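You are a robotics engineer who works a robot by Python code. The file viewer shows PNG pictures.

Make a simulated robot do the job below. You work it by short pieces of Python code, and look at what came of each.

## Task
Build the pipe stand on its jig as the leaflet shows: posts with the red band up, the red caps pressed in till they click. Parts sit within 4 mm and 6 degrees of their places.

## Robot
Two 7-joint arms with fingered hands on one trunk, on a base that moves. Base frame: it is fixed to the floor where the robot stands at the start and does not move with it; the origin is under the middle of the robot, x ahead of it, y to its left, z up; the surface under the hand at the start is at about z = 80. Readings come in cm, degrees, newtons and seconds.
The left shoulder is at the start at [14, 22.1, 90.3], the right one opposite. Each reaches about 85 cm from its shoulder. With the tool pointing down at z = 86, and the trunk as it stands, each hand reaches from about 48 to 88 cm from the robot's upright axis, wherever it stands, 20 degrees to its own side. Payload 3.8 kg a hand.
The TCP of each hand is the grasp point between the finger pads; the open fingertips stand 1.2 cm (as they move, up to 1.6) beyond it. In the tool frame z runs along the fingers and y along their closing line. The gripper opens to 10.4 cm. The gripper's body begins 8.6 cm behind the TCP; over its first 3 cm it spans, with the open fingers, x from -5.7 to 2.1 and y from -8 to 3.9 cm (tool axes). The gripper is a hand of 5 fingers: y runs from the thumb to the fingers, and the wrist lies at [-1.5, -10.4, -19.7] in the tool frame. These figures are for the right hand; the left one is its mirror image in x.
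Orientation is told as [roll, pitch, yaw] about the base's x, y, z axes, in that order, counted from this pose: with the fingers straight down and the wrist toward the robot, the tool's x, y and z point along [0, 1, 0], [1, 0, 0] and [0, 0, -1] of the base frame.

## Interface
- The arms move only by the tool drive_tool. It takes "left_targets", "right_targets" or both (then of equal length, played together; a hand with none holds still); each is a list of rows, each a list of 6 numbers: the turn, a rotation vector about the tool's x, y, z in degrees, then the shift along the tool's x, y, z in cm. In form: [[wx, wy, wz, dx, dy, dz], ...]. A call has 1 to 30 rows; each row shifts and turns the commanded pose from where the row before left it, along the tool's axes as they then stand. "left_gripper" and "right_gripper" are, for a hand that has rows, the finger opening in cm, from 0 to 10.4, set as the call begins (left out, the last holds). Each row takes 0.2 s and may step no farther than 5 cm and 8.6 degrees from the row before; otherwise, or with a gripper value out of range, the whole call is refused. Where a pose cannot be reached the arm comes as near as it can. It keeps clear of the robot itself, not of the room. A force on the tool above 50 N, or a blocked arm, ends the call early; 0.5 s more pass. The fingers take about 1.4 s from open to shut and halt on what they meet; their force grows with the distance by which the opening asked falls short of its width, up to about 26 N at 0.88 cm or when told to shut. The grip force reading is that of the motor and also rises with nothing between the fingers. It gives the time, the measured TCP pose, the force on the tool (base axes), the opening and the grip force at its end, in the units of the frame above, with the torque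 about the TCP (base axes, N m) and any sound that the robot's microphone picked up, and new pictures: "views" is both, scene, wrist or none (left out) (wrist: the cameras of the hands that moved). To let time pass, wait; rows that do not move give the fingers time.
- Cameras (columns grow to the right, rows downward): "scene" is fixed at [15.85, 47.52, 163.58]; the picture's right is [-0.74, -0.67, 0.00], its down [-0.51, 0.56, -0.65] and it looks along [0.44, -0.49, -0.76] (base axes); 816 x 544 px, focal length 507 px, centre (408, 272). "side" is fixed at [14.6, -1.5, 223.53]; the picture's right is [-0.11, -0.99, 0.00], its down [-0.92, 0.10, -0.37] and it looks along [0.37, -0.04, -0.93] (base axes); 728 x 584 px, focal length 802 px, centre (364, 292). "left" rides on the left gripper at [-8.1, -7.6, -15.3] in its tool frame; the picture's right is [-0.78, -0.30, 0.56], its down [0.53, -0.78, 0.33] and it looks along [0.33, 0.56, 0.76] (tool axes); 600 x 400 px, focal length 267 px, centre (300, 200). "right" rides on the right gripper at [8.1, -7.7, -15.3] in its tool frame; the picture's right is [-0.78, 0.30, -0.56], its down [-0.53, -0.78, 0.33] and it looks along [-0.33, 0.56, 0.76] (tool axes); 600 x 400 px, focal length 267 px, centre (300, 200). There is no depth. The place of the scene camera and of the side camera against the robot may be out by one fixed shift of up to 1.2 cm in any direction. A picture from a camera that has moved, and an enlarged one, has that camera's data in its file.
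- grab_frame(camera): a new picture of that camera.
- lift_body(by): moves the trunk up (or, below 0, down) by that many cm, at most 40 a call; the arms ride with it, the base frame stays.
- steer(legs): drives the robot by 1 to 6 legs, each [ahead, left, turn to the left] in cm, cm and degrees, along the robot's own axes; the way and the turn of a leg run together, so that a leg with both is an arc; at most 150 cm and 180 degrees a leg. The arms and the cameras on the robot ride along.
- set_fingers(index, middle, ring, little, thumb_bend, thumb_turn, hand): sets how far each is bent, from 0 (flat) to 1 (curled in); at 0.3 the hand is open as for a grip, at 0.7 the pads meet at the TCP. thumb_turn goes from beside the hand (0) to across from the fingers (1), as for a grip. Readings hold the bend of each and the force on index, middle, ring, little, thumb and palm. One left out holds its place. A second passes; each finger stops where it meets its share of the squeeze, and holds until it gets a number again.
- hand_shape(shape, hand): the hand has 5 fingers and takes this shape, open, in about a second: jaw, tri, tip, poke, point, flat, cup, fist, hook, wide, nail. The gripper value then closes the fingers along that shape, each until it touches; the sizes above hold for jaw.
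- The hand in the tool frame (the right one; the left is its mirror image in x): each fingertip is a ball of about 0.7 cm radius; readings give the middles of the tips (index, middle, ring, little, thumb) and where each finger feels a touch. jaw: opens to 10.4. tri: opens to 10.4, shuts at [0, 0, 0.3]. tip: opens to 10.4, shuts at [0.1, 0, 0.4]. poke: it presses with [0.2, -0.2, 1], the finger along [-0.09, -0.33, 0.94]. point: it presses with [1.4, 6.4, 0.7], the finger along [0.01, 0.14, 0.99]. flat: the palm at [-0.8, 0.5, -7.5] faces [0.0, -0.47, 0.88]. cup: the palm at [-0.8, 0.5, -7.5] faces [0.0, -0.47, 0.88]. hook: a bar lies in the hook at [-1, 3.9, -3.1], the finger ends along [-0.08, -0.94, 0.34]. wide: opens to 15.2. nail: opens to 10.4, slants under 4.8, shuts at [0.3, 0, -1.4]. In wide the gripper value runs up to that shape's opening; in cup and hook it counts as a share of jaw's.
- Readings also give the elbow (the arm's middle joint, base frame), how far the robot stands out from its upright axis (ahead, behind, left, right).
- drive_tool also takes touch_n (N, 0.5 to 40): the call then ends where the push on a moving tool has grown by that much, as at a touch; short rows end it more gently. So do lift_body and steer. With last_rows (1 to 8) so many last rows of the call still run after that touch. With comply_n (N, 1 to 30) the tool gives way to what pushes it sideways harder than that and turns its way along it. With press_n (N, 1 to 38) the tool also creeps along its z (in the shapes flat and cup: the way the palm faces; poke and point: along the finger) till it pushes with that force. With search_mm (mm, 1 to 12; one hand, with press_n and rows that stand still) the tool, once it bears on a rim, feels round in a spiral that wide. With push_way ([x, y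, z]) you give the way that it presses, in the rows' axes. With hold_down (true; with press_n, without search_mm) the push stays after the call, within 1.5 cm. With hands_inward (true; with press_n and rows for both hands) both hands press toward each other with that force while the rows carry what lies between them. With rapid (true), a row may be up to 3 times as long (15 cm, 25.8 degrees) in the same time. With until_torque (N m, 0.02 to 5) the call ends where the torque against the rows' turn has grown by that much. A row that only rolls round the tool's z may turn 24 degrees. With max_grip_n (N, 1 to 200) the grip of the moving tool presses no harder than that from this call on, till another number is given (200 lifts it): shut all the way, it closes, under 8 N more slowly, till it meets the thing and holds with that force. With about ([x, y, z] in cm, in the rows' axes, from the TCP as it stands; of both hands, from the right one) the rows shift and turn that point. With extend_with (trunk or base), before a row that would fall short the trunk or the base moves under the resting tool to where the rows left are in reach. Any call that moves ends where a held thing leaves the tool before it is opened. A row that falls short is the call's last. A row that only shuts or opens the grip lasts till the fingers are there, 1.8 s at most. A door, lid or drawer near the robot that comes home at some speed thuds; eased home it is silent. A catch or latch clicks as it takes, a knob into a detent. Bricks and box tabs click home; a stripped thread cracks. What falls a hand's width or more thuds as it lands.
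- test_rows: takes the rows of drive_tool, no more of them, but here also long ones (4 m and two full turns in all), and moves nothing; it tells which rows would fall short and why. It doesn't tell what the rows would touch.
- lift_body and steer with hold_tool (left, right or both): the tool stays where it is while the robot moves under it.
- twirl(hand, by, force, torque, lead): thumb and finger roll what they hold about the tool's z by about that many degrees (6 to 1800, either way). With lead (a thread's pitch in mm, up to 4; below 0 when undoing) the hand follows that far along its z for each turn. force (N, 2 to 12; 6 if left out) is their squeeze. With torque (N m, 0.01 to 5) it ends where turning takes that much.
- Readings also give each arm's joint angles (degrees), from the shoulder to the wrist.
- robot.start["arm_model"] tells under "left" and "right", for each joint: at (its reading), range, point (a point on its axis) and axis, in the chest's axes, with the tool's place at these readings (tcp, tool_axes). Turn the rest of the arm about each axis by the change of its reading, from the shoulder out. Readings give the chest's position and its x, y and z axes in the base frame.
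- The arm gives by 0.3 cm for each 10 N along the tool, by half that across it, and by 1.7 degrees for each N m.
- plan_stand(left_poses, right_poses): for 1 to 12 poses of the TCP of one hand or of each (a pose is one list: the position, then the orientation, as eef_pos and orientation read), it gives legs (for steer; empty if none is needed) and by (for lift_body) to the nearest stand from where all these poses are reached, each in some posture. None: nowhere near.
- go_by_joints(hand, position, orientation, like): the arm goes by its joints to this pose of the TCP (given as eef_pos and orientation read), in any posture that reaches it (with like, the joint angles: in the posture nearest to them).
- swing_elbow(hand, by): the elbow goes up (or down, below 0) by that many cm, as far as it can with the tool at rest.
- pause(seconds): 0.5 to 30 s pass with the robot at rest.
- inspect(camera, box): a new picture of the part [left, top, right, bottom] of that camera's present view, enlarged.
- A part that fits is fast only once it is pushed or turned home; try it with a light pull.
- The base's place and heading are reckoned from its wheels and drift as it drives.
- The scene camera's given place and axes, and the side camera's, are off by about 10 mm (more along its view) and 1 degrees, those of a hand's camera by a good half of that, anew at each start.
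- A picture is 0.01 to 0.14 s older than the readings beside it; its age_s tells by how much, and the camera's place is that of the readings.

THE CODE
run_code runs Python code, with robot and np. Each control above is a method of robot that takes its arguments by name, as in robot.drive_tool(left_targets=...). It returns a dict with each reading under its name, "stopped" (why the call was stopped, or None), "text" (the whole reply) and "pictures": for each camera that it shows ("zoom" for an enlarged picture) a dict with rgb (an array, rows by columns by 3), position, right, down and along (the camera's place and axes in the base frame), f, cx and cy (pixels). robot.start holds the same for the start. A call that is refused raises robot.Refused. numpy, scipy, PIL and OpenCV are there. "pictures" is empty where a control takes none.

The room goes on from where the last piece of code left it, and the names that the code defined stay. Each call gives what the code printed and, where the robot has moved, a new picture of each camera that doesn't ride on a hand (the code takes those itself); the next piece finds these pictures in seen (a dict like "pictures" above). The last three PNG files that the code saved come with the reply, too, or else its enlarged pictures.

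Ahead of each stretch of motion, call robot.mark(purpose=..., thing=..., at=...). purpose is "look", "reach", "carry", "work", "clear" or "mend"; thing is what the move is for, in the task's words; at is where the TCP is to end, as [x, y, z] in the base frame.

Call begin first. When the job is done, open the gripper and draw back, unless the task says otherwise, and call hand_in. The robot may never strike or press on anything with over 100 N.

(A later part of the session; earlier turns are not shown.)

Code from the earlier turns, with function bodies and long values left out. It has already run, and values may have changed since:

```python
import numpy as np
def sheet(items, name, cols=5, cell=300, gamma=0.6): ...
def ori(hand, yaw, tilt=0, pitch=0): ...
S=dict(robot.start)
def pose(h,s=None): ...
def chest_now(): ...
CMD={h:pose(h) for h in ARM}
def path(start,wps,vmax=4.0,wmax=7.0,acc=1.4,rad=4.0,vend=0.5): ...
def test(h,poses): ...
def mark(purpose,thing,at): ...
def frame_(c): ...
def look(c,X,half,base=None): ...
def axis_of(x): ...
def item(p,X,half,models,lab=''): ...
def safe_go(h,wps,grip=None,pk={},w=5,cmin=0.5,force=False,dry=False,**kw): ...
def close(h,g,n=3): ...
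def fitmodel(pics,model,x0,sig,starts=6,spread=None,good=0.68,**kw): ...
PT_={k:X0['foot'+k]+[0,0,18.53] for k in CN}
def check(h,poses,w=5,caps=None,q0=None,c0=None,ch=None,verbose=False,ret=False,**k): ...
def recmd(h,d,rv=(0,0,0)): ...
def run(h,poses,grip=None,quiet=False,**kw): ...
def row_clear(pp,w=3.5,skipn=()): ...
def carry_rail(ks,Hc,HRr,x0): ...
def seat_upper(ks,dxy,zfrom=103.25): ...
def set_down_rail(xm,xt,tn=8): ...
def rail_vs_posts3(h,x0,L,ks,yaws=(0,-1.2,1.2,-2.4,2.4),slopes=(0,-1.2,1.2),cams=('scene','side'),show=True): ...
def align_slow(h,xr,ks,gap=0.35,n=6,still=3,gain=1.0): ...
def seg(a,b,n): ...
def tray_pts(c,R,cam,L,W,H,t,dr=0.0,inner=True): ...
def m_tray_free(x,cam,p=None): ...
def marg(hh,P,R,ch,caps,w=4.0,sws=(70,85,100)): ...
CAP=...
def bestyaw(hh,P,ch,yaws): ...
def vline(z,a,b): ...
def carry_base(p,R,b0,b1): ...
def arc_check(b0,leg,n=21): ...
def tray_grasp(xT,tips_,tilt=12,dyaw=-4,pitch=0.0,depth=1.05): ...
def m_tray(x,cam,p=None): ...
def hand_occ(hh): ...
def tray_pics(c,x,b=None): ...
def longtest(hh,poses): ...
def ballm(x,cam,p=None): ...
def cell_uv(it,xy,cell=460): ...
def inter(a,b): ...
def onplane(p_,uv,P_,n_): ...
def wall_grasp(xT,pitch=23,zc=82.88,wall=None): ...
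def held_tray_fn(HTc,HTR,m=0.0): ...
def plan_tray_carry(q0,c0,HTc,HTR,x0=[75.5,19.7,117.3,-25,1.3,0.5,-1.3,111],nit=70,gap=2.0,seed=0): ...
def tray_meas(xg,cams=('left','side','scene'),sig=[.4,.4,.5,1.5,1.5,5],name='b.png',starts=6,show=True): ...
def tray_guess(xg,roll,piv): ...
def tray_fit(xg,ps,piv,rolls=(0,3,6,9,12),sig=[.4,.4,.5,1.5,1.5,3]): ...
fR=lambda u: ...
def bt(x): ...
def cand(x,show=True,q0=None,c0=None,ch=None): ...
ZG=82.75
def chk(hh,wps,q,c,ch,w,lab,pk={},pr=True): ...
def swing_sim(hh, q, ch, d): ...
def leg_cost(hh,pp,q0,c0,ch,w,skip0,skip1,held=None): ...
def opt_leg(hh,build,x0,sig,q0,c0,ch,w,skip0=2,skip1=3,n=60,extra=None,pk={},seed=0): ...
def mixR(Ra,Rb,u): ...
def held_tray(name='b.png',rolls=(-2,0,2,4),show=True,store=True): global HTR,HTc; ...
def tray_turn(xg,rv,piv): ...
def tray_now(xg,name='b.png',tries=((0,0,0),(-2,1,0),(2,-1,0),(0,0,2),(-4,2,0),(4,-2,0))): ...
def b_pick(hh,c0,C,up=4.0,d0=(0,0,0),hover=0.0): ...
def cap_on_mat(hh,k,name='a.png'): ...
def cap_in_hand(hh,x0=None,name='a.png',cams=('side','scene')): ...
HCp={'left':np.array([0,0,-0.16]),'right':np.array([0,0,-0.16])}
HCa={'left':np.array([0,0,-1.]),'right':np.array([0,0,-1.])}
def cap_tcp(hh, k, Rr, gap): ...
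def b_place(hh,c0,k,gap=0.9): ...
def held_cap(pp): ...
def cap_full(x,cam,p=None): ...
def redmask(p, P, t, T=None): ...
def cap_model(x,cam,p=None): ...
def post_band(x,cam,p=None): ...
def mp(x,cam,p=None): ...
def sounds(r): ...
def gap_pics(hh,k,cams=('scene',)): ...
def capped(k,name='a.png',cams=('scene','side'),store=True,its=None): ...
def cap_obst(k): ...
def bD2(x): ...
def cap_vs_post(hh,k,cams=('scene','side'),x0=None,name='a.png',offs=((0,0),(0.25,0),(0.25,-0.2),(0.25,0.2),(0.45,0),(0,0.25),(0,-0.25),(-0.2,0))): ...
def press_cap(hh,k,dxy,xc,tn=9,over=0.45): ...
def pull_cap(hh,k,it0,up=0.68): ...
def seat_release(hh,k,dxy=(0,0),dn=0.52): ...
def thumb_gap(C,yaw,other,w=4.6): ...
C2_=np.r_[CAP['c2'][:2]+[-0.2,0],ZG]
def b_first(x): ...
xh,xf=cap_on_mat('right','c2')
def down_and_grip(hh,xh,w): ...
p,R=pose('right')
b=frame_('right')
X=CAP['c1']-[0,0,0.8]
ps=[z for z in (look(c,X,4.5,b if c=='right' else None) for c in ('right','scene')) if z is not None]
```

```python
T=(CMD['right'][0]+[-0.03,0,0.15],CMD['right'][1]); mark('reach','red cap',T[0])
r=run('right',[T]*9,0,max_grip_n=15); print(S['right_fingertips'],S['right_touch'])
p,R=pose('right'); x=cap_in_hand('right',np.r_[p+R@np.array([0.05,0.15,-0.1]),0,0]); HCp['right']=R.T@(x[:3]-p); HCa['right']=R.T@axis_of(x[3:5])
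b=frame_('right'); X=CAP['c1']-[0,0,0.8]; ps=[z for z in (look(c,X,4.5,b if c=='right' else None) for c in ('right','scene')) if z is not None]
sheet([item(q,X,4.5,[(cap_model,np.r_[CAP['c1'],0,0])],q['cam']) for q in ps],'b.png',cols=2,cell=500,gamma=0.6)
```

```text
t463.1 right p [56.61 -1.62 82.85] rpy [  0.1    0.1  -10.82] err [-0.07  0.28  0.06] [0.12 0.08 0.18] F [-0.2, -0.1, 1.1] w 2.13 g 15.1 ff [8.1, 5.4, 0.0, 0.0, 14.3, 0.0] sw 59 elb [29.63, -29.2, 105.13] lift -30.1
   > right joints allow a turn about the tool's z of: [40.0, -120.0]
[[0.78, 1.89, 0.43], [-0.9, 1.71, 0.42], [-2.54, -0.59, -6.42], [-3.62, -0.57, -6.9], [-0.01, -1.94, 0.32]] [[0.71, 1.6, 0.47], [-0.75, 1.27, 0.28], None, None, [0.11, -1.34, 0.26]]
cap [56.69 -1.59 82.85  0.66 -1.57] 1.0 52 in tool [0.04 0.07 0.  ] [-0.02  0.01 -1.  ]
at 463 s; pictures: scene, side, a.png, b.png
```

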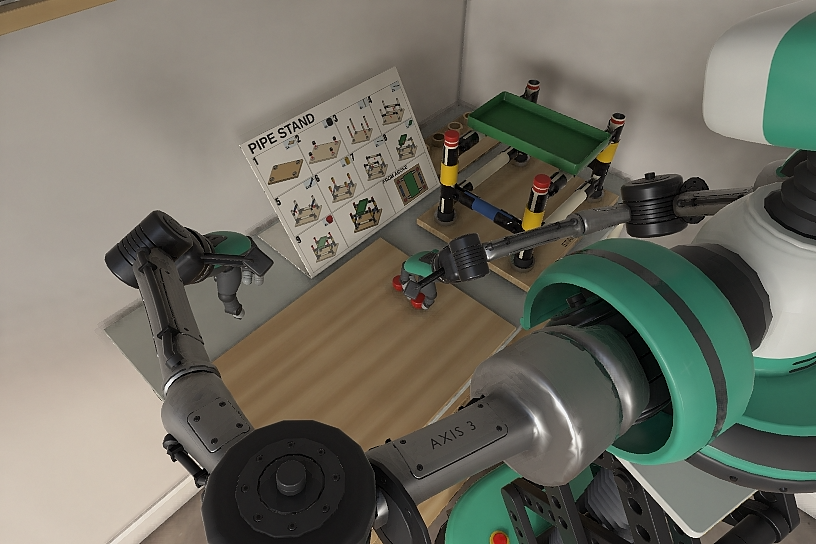

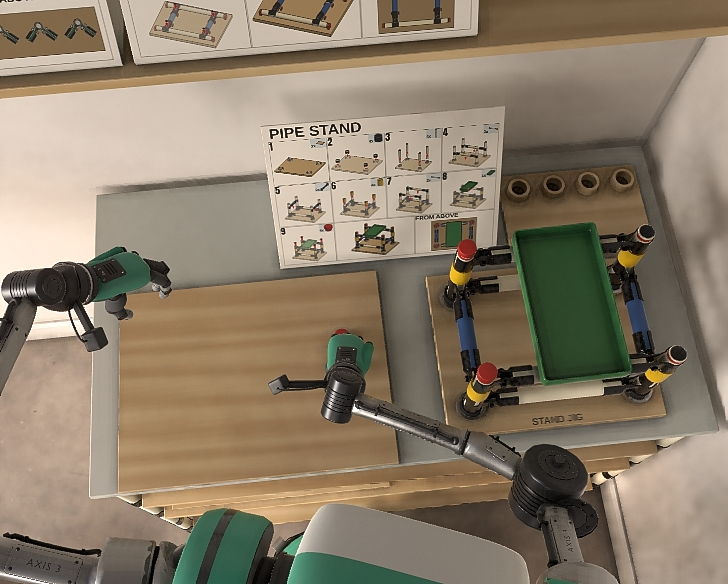

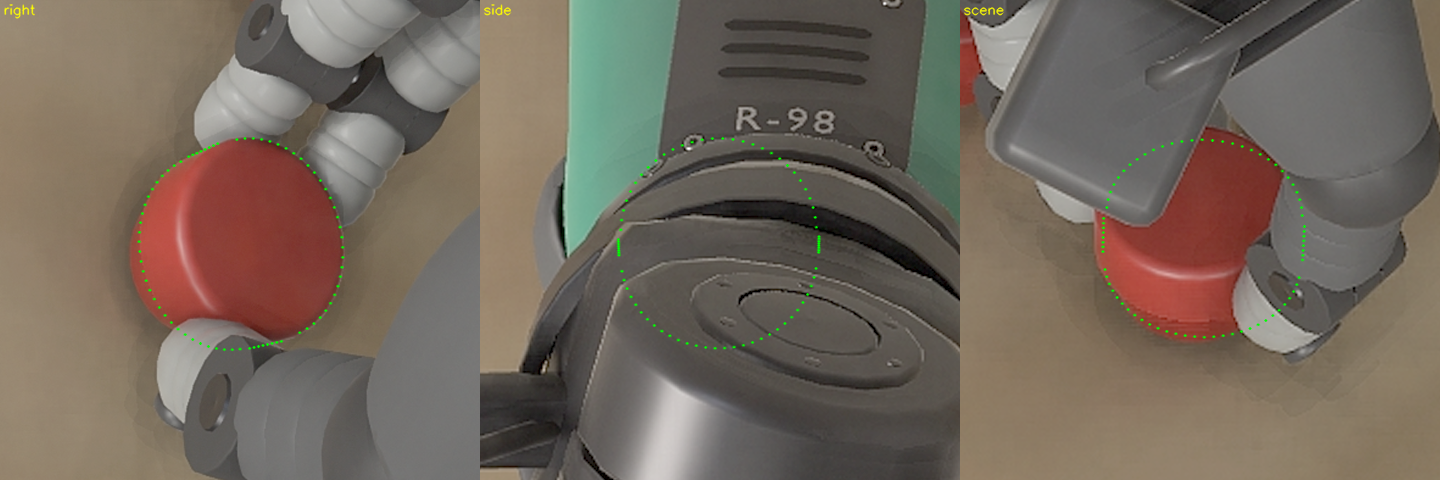

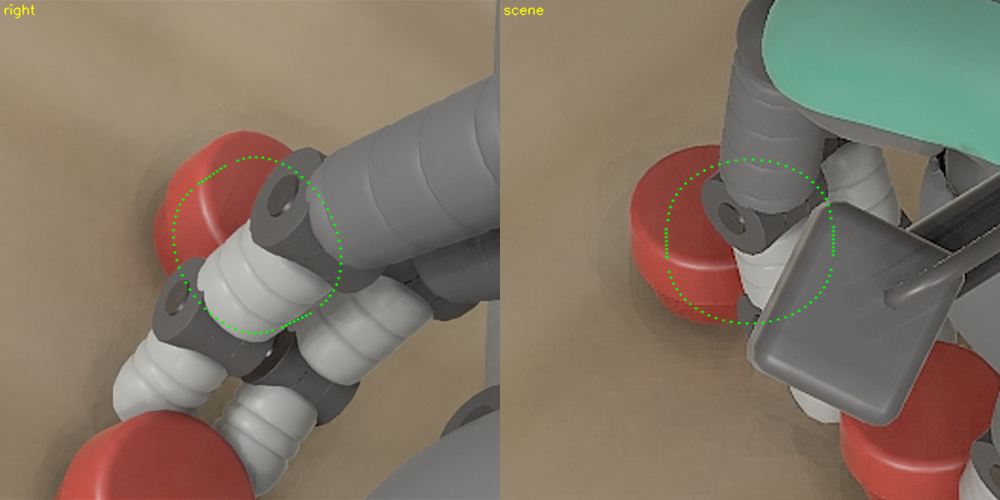

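```python
recmd('right',[-0.04,0.18,0.03])
c0=CMD['right']; q0=np.array(S['right_joint angles']); ch=chest_now()
def b_placeR(c0,k,gap=0.8):
    def build(x):
        Rr=ori('right',x[4]); T=cap_tcp('right',k,Rr,gap)+[-0.2,0.05,0]; return [(c0[0]+[0,0,4],c0[1],2),(np.array(x[:3]),mixR(c0[1],Rr,x[3]),14),(T+[x[5],x[6],4.0],Rr,3.5),(T,Rr)]
    return build
bB=b_placeR(c0,'FR')
xB,qB_,ppB=opt_leg('right',bB,[59,-16,111,30,-11,-1,3],[2,3,1.5,12,8,0.7,0.7],q0,c0,ch,3,skip0=0,skip1=3,n=40,extra=lambda Q,x:0.3*max(0,x[6]-3.5)**2)
print(held_cap(ppB)); print(row_clear(ppB,w=3).round(1).T)
for d in(-5,5): print(check('right',ppB,w=3,q0=swing_sim('right',q0,ch,d)))
for p_,R_ in ppB[-11:]: print(p_)
```

```text
cost 8.4->8.2 (3.5, 5.3, 21, 8) len 70 [ 60. -22. 108.  19. -28.  -1.   2.] q [ 80.  32. -53.  53.  47. -72.  24.] sw 58
2.333032150761774
[[ 9.   9.   9.   9.   9.   7.8  6.2  5.3  4.3  3.9  3.8  3.5  4.1  4.3  4.5  4.8  5.3  3.8  2.4  1.8]
 [ 5.8  5.4  5.3  5.4  6.1  7.5  8.7 10.1 11.6 12.5 13.5 14.4 14.8 15.2 15.  15.  15.3 14.  13.1 12.6]]
hand (1.8, 'PFR', 1, 'row19') arm (5.4, 'PNL', 29, 'row3') joint (19, 'j6', 'row7') end q [78, 30, -48, 53, 43, -73, 23] sw 53
hand (1.8, 'PFR', 1, 'row19') arm (5.0, 'PNL', 37, 'row1') joint (22, 'j2', 'row0') end q [83, 33, -59, 53, 51, -70, 26] sw 63
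[ 60.3  -24.46 106.45]
[ 61.05 -28.   107.72]
[ 61.88 -31.65 108.6 ]
[ 62.76 -35.36 109.09]
[ 63.66 -39.08 109.37]
[ 64.57 -42.81 109.64]
[ 65.48 -46.53 109.92]
[ 66.38 -50.22 110.18]
[ 67.25 -52.76 108.94]
[ 67.8  -53.67 107.21]
[ 68.07 -54.09 106.33]
at 463 s; pictures: none, as the robot has not moved
```

```python
x=[59.5,-20,110,20,-15,-1,2.5]; pp=path(c0,bB(x)); print(held_cap(pp)); print(row_clear(pp,w=3).round(1).T)
mark('carry','red cap',pp[-1][0]-[0,0,2.0])
r=safe_go('right',bB(x),w=3); print(S['right_joint angles'],S['right_finger forces'],S['right_fingertips'])
xc,off=cap_vs_post('right','FR')
```

```text
3.7207149684552983
[[ 9.   9.   9.   9.   9.   8.4  7.2  6.4  5.4  4.9  5.5  4.9  5.1  5.1  5.2  5.2  5.7  3.9  2.4  1.8]
 [ 5.8  5.4  5.3  5.7  6.6  8.1  9.2 10.6 12.1 13.2 14.1 14.9 15.1 15.2 14.9 14.9 14.6 11.9 10.8 10.3]]
20 hand (1.8, 'PFR', 1, 'row19') arm (5.3, 'PNL', 37, 'row2') joint (20, 'j6', 'row7') end q [80, 32, -50, 50, 55, -69, 7] sw 55 
   every row is in reach
t467.5 right p [ 68.33 -54.12 106.13] rpy [ -0.2    0.2  -14.52] err [ 0.26 -0.01 -0.2 ] [-0.14  0.24  0.48] F [-0.5, -0.5, 0.0] w 2.14 g 14.8 ff [9.5, 6.7, 0.0, 0.0, 14.7, 0.1] sw 55 elb [27.26, -45.8, 118.38] lift -30.1
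   > right joints allow a turn about the tool's z of: [60.0, -30.0]
[80.4, 30.9, -49.6, 49.0, 54.2, -69.5, 6.3] [9.5, 6.7, 0.0, 0.0, 14.7, 0.1] [[0.81, 1.88, 0.41], [-0.92, 1.68, 0.34], [-2.53, -0.47, -6.45], [-3.7, -0.54, -6.99], [0.12, -1.88, 0.31]]
[(283, [68.62, -54.21]), (283, [68.62, -54.21]), (283, [68.62, -54.21]), (204, [68.47, -54.15])]
cap [ 68.62 -54.21 106.34   1.53   0.74   0.07  -0.18  -0.    -0.    -0.  ] 0.91 312 
  plug bottom - post top [ 0.22 -0.1   0.79] post [ 68.35 -54.14 103.44] [0.33 0.18]
at 467 s; pictures: scene, side, a.png
```

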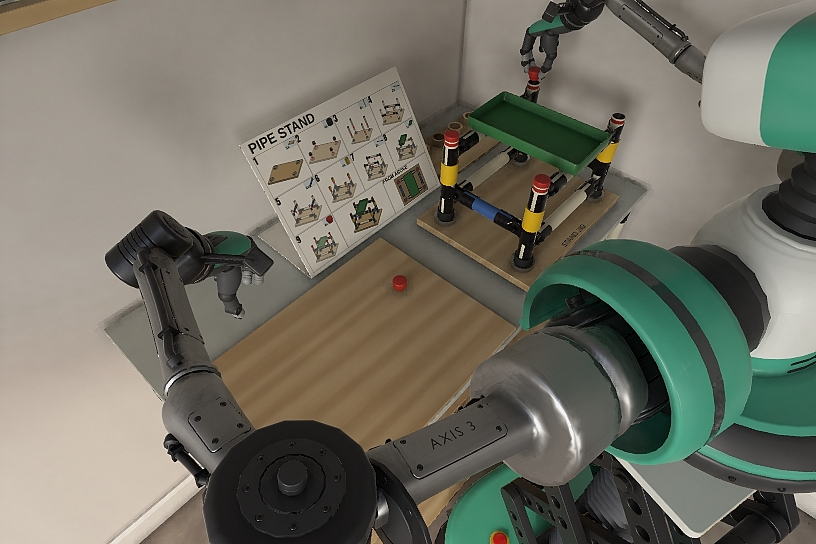

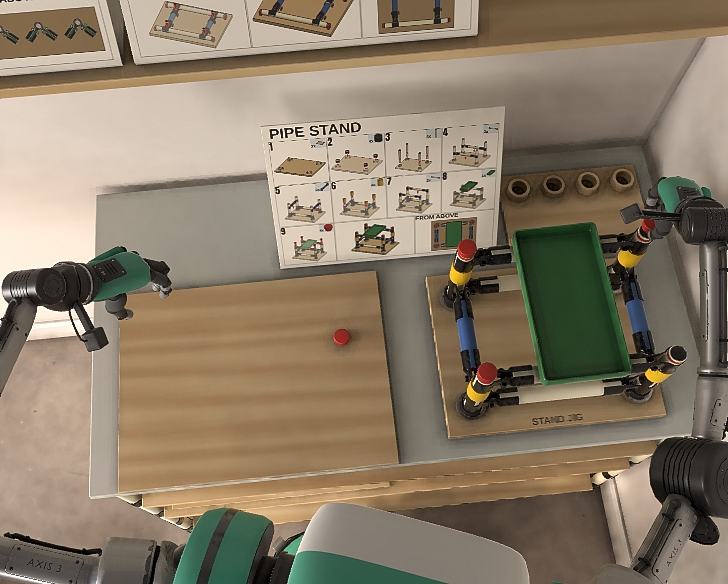

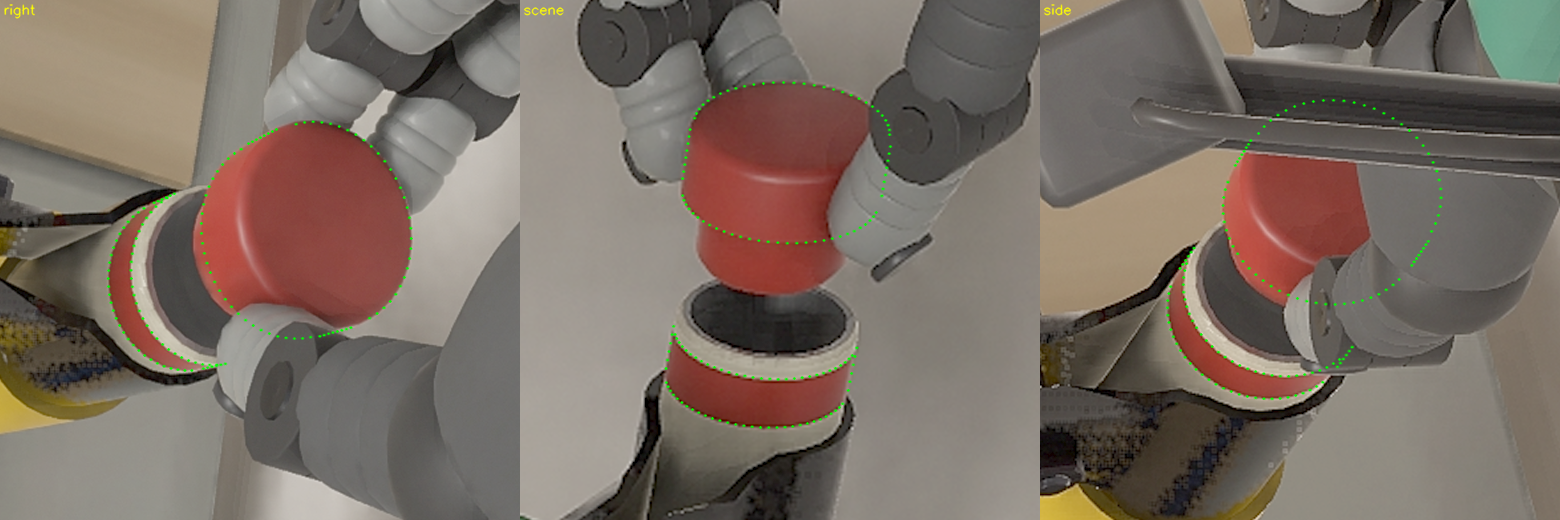

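```python
def approach(hh,k,xc,off,gap=0.3):
    pA=pose(hh)[0]; dxy=-(off[:2]+(xc[:2]-PT_[k][:2]))/2
    r=safe_go(hh,[(CMD[hh][0]+np.r_[dxy,gap-off[2]],None)],pk=dict(vmax=0.3,wmax=3,acc=0.3),w=3)
    return cap_vs_post(hh,k,x0=np.r_[xc[:3]+pose(hh)[0]-pA,xc[3:5]*0.5],offs=((0,0),(0.12,0),(-0.12,0),(0,0.12),(0,-0.12)))
xc,off=approach('right','FR',xc,off)
```

```text
2 hand (1.3, 'PFR', 1, 'row1') arm (10.4, 'wallR', 24, 'row1') joint (45, 'j6', 'row0') end q [79, 32, -50, 51, 54, -69, 7] sw 55 
   every row is in reach
t468.2 right p [ 68.1  -54.08 105.75] rpy [ -0.3    0.1  -14.52] err [ 0.27 -0.06 -0.09] [-0.26  0.17  0.48] F [0.6, 0.3, -0.3] w 2.14 g 15.2 ff [9.5, 6.6, 0.1, 0.0, 14.7, 0.1] sw 55 elb [26.28, -46.08, 117.8] lift -30.1
   > right joints allow a turn about the tool's z of: [60.0, -30.0]
[(266, [68.42, -54.07]), (203, [68.41, -54.07]), (203, [68.42, -54.07]), (200, [68.42, -54.07])]
cap [ 68.42 -54.07 105.93   1.5    0.95   0.22  -0.12   0.05  -0.     0.  ] 0.9 296 
  plug bottom - post top [0.02 0.03 0.38] post [ 68.35 -54.14 103.44] [0.32 0.18]
at 468 s; pictures: scene, side, a.png
```

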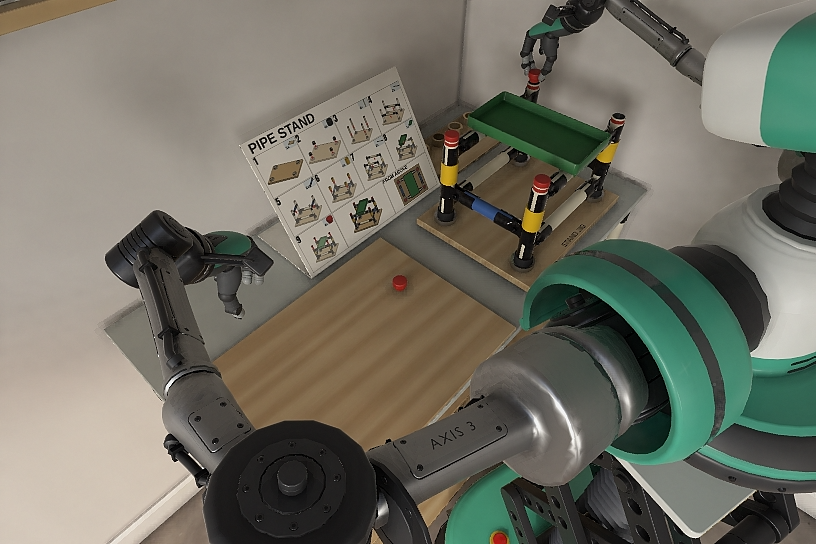

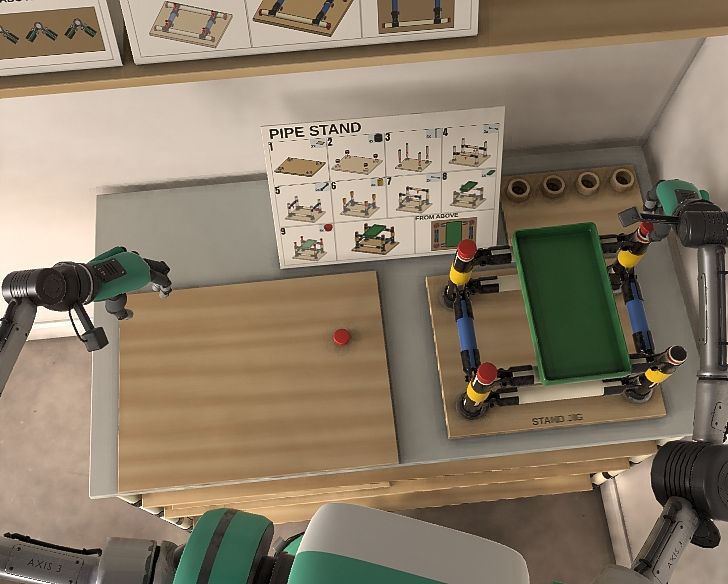

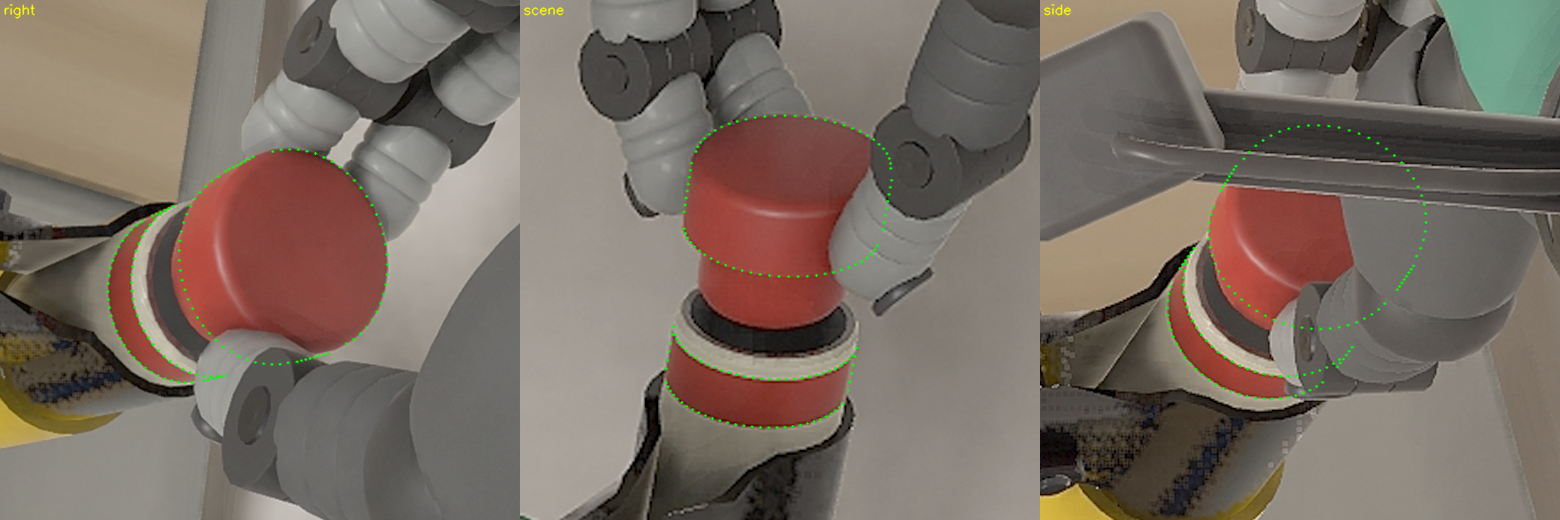

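```python
r=press_cap('right','FR',[-0.05,-0.04],xc)
it0=gap_pics('right','FR'); sheet(it0,'a.png',cols=4,cell=400,gamma=0.55)
```

```text
10 hand (0.0, 'PFR', 1, 'row9') arm (10.5, 'wallR', 24, 'row9') joint (45, 'j6', 'row0') end q [77, 32, -50, 51, 54, -68, 7] sw 55 
   every row is in reach
t470.5 right p [ 67.91 -54.   104.19] rpy [ -0.1   -0.2  -14.62] err [0.14 0.06 0.23] [-0.15 -0.17  0.38] F [0.7, -0.9, 6.1] w 2.04 g 14.9 ff [8.8, 6.5, 0.0, 0.0, 14.9, 0.1] sw 56 elb [26.45, -46.18, 117.27] lift -30.1
   > right joints allow a turn about the tool's z of: [60.0, -30.0]
   > heard: snap
sank 1.56 of 1.43 ['heard: snap'] [[0.88, 1.79, 0.46], [-0.92, 1.68, 0.34], [-2.53, -0.47, -6.45], [-3.7, -0.54, -6.99], [-0.1, -1.95, 0.29]]
at 471 s; pictures: scene, side, a.png
```

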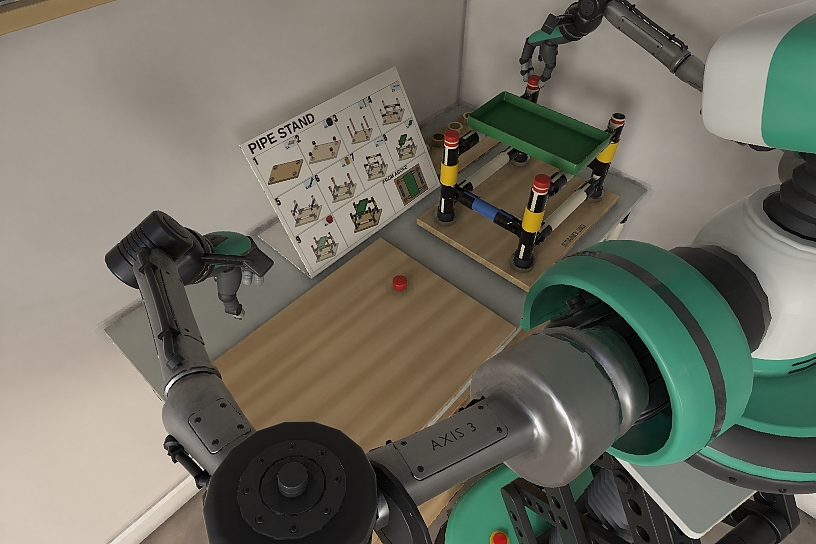

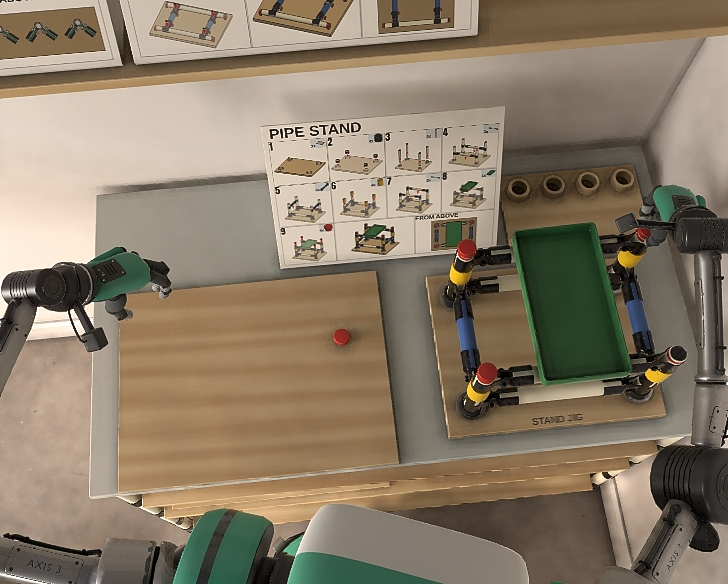

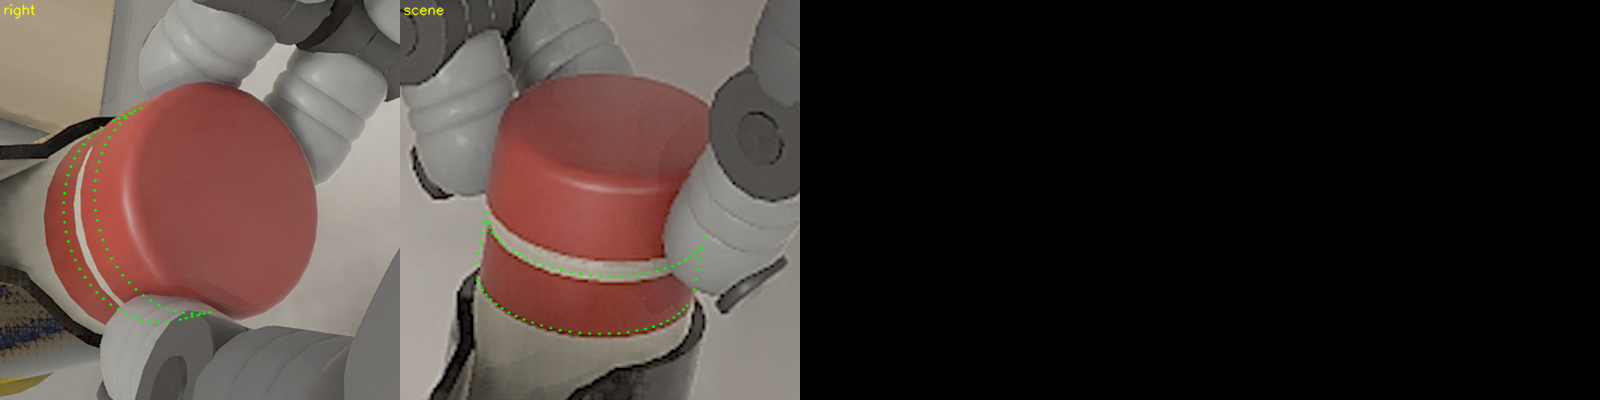

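```python
r=pull_cap('right','FR',it0,0.72)
x=capped('FR',name='b.png')
```

```text
t471.7 right p [ 68.   -54.   104.31] rpy [ -0.1    0.1  -14.62] err [ 0.23  0.06 -0.37] [-0.07  0.12  0.38] F [0.5, -1.2, -2.6] w 2.04 g 15.1 ff [9.5, 6.1, 0.0, 0.0, 13.8, 0.0] sw 56 elb [26.51, -46.13, 117.2] lift -30.1
   > right joints allow a turn about the tool's z of: [60.0, -30.0]
rose 0.12000000000000455 [] [0.41, -0.91, -2.14]
FR post top [ 68.28 -54.1  103.56] cap top above it 1.07 off foot [0.05 0.1 ] 0.8 168
at 472 s; pictures: scene, side, a.png, b.png
```

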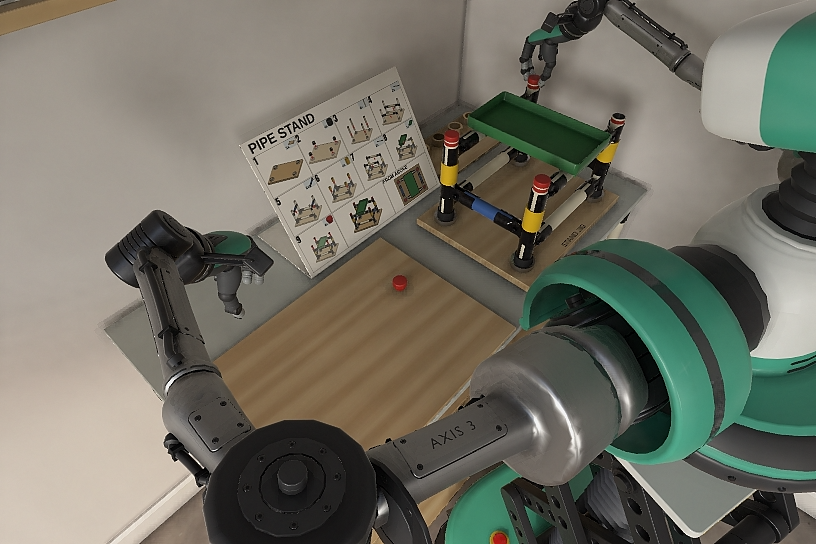

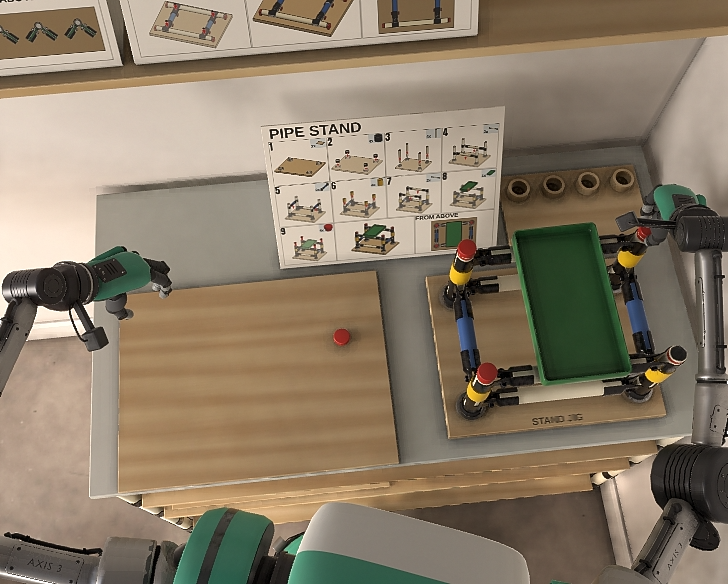

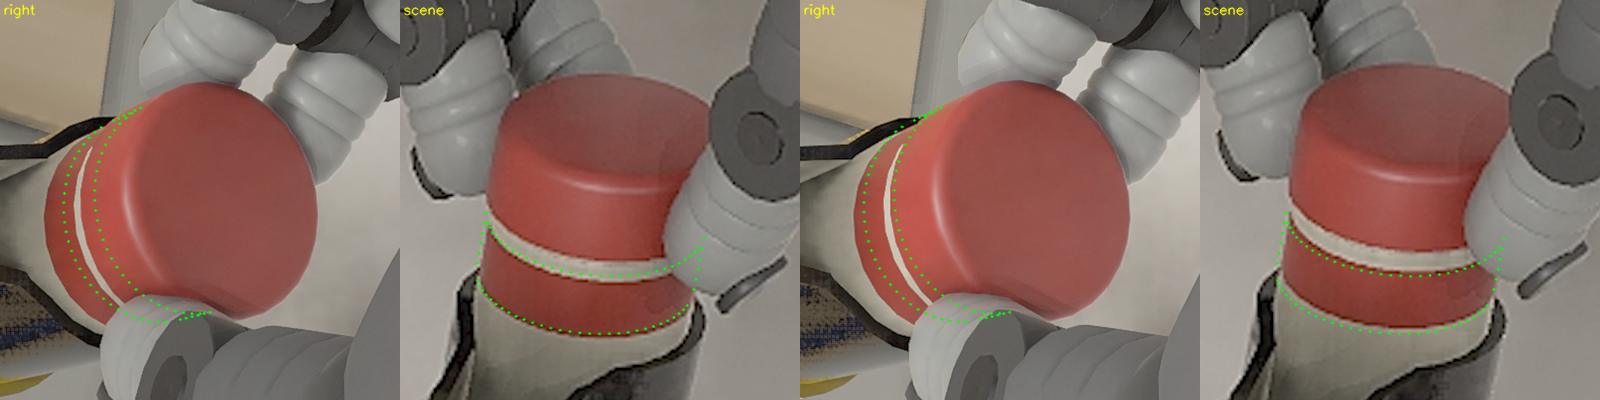

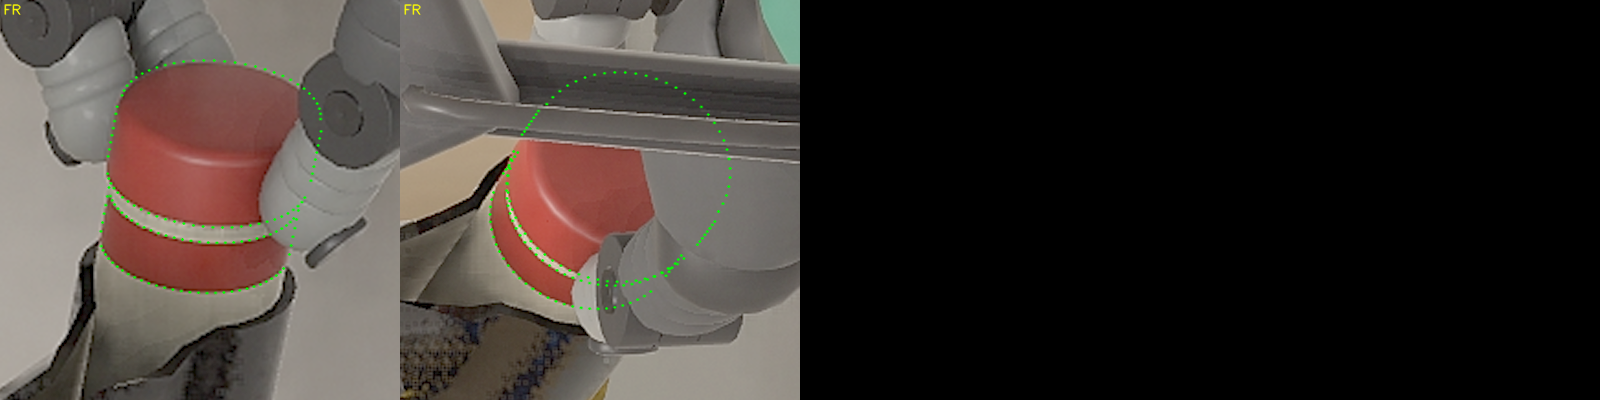

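```python
x=seat_release('right','FR',dxy=(0,-0.05),dn=0.55)
X=np.array([62.6,-2.3,82.9]); ps=[look(c,X-[0,0,1],4) for c in('side','scene')]
xf,inf=fitmodel(ps,cap_model,np.r_[X,0,0],[.4,.4,.01,.01,.01],searches=(0.5,0.3,0.15,0.06),good=0.85); print(xf,inf['inl']); CAP['c1']=xf[:3]
sheet([item(q,X-[0,0,1],3.5,[(cap_model,xf)],q['cam']) for q in ps],'b.png',cols=2,cell=400,gamma=0.6)
c0=CMD['right']; q0=np.array(S['right_joint angles']); ch=chest_now(); C1=np.r_[CAP['c1'][:2]+[-0.3,-0.1],ZG]
def b_last(x):
    Rr=ori('right',x[4]); return [(c0[0]+[0,0,5.5],c0[1],2.0),(np.array(x[:3]),mixR(c0[1],Rr,x[3]),12),(C1+[x[5],x[6],7],Rr,4),(C1+[0,0,2.2],Rr)]
x3_,q3_,pp3=opt_leg('right',b_last,[59,-19,111,50,-18,0,-2],[2,3,1.5,12,6,1,1],q0,c0,ch,4.6,skip0=3,skip1=0,n=40)
print(row_clear(pp3,w=4.6).round(1).T)
for d in(-5,5): print(check('right',pp3,w=4.6,q0=swing_sim('right',q0,ch,d)))
chk('right',[(C1,None)],q3_,pp3[-1],ch,4.6,'down'); print(test('right',pp3))
```

```text
t472.8 right p [ 68.01 -54.03 104.22] rpy [ -0.1    0.   -14.62] err [0.24 0.08 0.09] [-0.1   0.03  0.38] F [-0.5, 0.3, 3.4] w 2.12 g 15.1 ff [10.7, 6.1, 0.1, 0.0, 15.1, 0.0] sw 55 elb [26.54, -46.19, 117.44] lift -30.1
   > right joints allow a turn about the tool's z of: [60.0, -30.0]
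t474.4 right p [ 68.05 -54.05 104.02] rpy [ -0.2    0.1  -14.62] err [ 0.28  0.06 -0.11] [-0.17  0.15  0.38] F [-0.3, -0.4, 0.0] w 4.55 g 0.0 ff [0.1, 0.0, 0.0, 0.1, 0.0, 0.0] sw 56 elb [26.25, -46.01, 117.34] lift -30.1
   > right joints allow a turn about the tool's z of: [60.0, -30.0]
FR post top [ 68.25 -54.12 103.41] cap top above it 1.07 off foot [0.02 0.09] 0.74 234
[62.77 -2.49 82.9   0.   -0.  ] 0.8
cost 8.5->8.3 (3.7, 3.8, 14, 9) len 69 [ 62. -22. 113.  29. -16.  -1.  -1.] q [ 61.  -8. -81.  65.  20. -76.  74.] sw 60
[[ 0.8  2.8  4.2  5.4  5.6  5.9  6.4  6.5  6.2  4.6  3.7  4.3  5.5  5.9  7.8  9.   9.   9.   9.   9. ]
 [10.6 10.6 13.5 15.7 15.5 15.3 14.9 14.2 13.5 12.4 11.3 10.5  9.4  7.9  6.   4.6  3.9  3.8  3.9  4. ]]
hand (0.8, 'PFR', 1, 'row0') arm (4.0, 'PNL', 37, 'row16') joint (14, 'j2', 'row19') end q [58, -9, -77, 65, 16, -77, 72] sw 54
hand (0.8, 'PFR', 1, 'row0') arm (3.7, 'PNL', 37, 'row18') joint (15, 'j2', 'row19') end q [64, -8, -85, 65, 23, -76, 77] sw 65
   down 2 hand (9.0, 'table', 0, 'row0') arm (4.1, 'PNL', 37, 'row0') joint (13, 'j2', 'row1') end q [60, -9, -82, 62, 18, -74, 75] sw 59
every row is in reach
at 474 s; pictures: scene, side, a.png, b.png
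```

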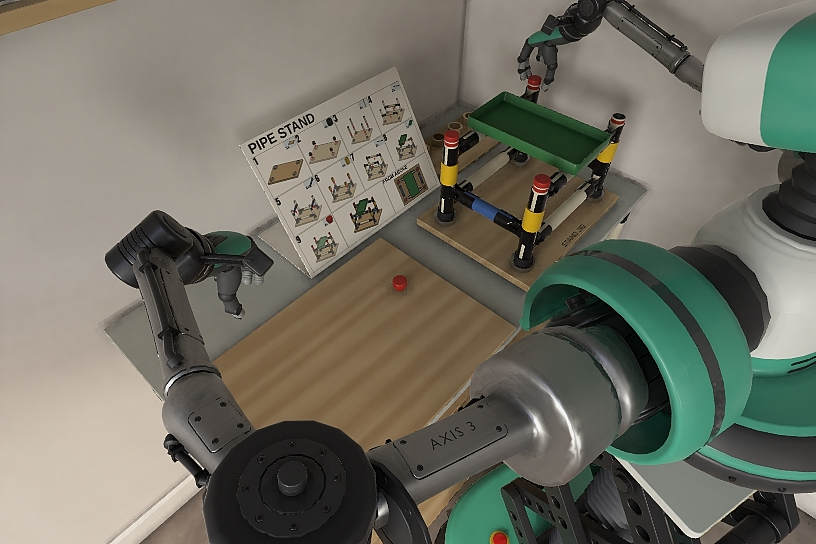

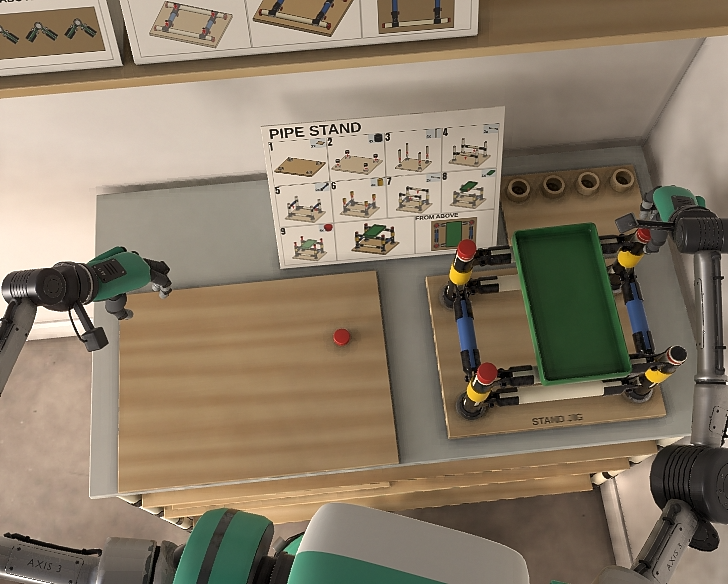

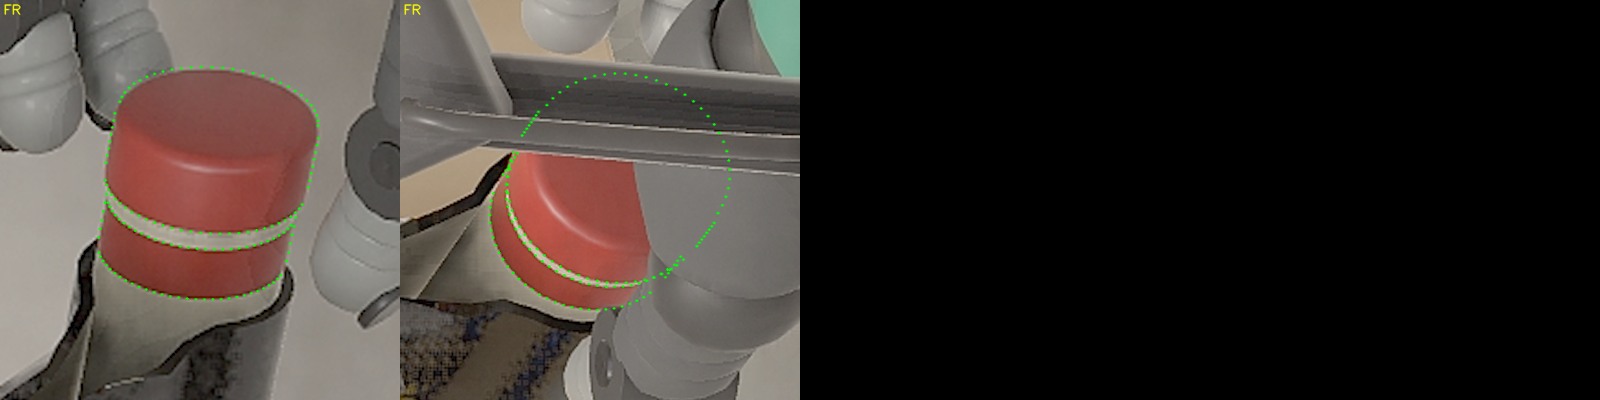

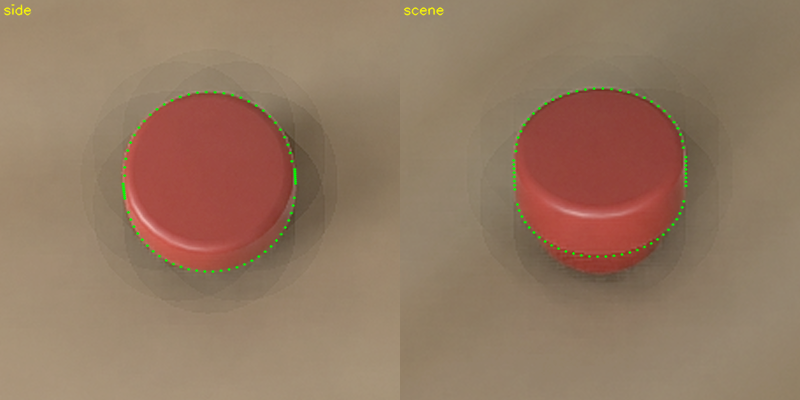

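```python
x=[60.5,-21,113,29,-18,-0.5,-1]; pp=path(c0,b_last(x)); print(row_clear(pp,w=4.6).round(1).T)
mark('reach','red cap',C1)
r=safe_go('right',b_last(x),w=4.6); print(S['right_joint angles'])
xh,xf=cap_on_mat('right','c1')
```

```text
[[ 0.8  2.6  4.1  5.5  5.6  6.   6.4  6.8  7.2  6.2  5.5  5.1  6.   6.5  6.9  8.6  9.   9.   9.   9.   9. ]
 [10.6 10.6 13.  15.5 15.5 15.6 15.4 14.8 14.1 13.2 12.1 11.1 10.4  9.5  7.6  5.8  4.5  3.9  3.9  4.   4.1]]
21 hand (0.8, 'PFR', 1, 'row0') arm (3.9, 'PNL', 37, 'row17') joint (14, 'j2', 'row19') end q [61, -9, -82, 65, 20, -77, 76] sw 60 
   every row is in reach
t479.1 right p [62.28 -2.54 84.8 ] rpy [  0.     0.1  -17.82] err [-0.19  0.05 -0.15] [0.03 0.1  0.18] F [-0.7, -0.1, 0.2] w 4.54 g 0.0 ff [0.1, 0.0, 0.1, 0.0, 0.0, 0.0] sw 68 elb [32.27, -26.47, 109.55] lift -30.1
   > right joints allow a turn about the tool's z of: [30.0, -100.0]
[65.5, -7.8, -87.9, 65.8, 25.4, -76.0, 81.3]
hand cam [62.47 -2.37 82.9 ] 0.82 | z free [62.51 -2.44 82.78] 0.83 | fixed [62.77 -2.51 82.9 ] 0.67 | tcp [62.28 -2.54 84.8 ]
at 479 s; pictures: scene, side, a.png
```

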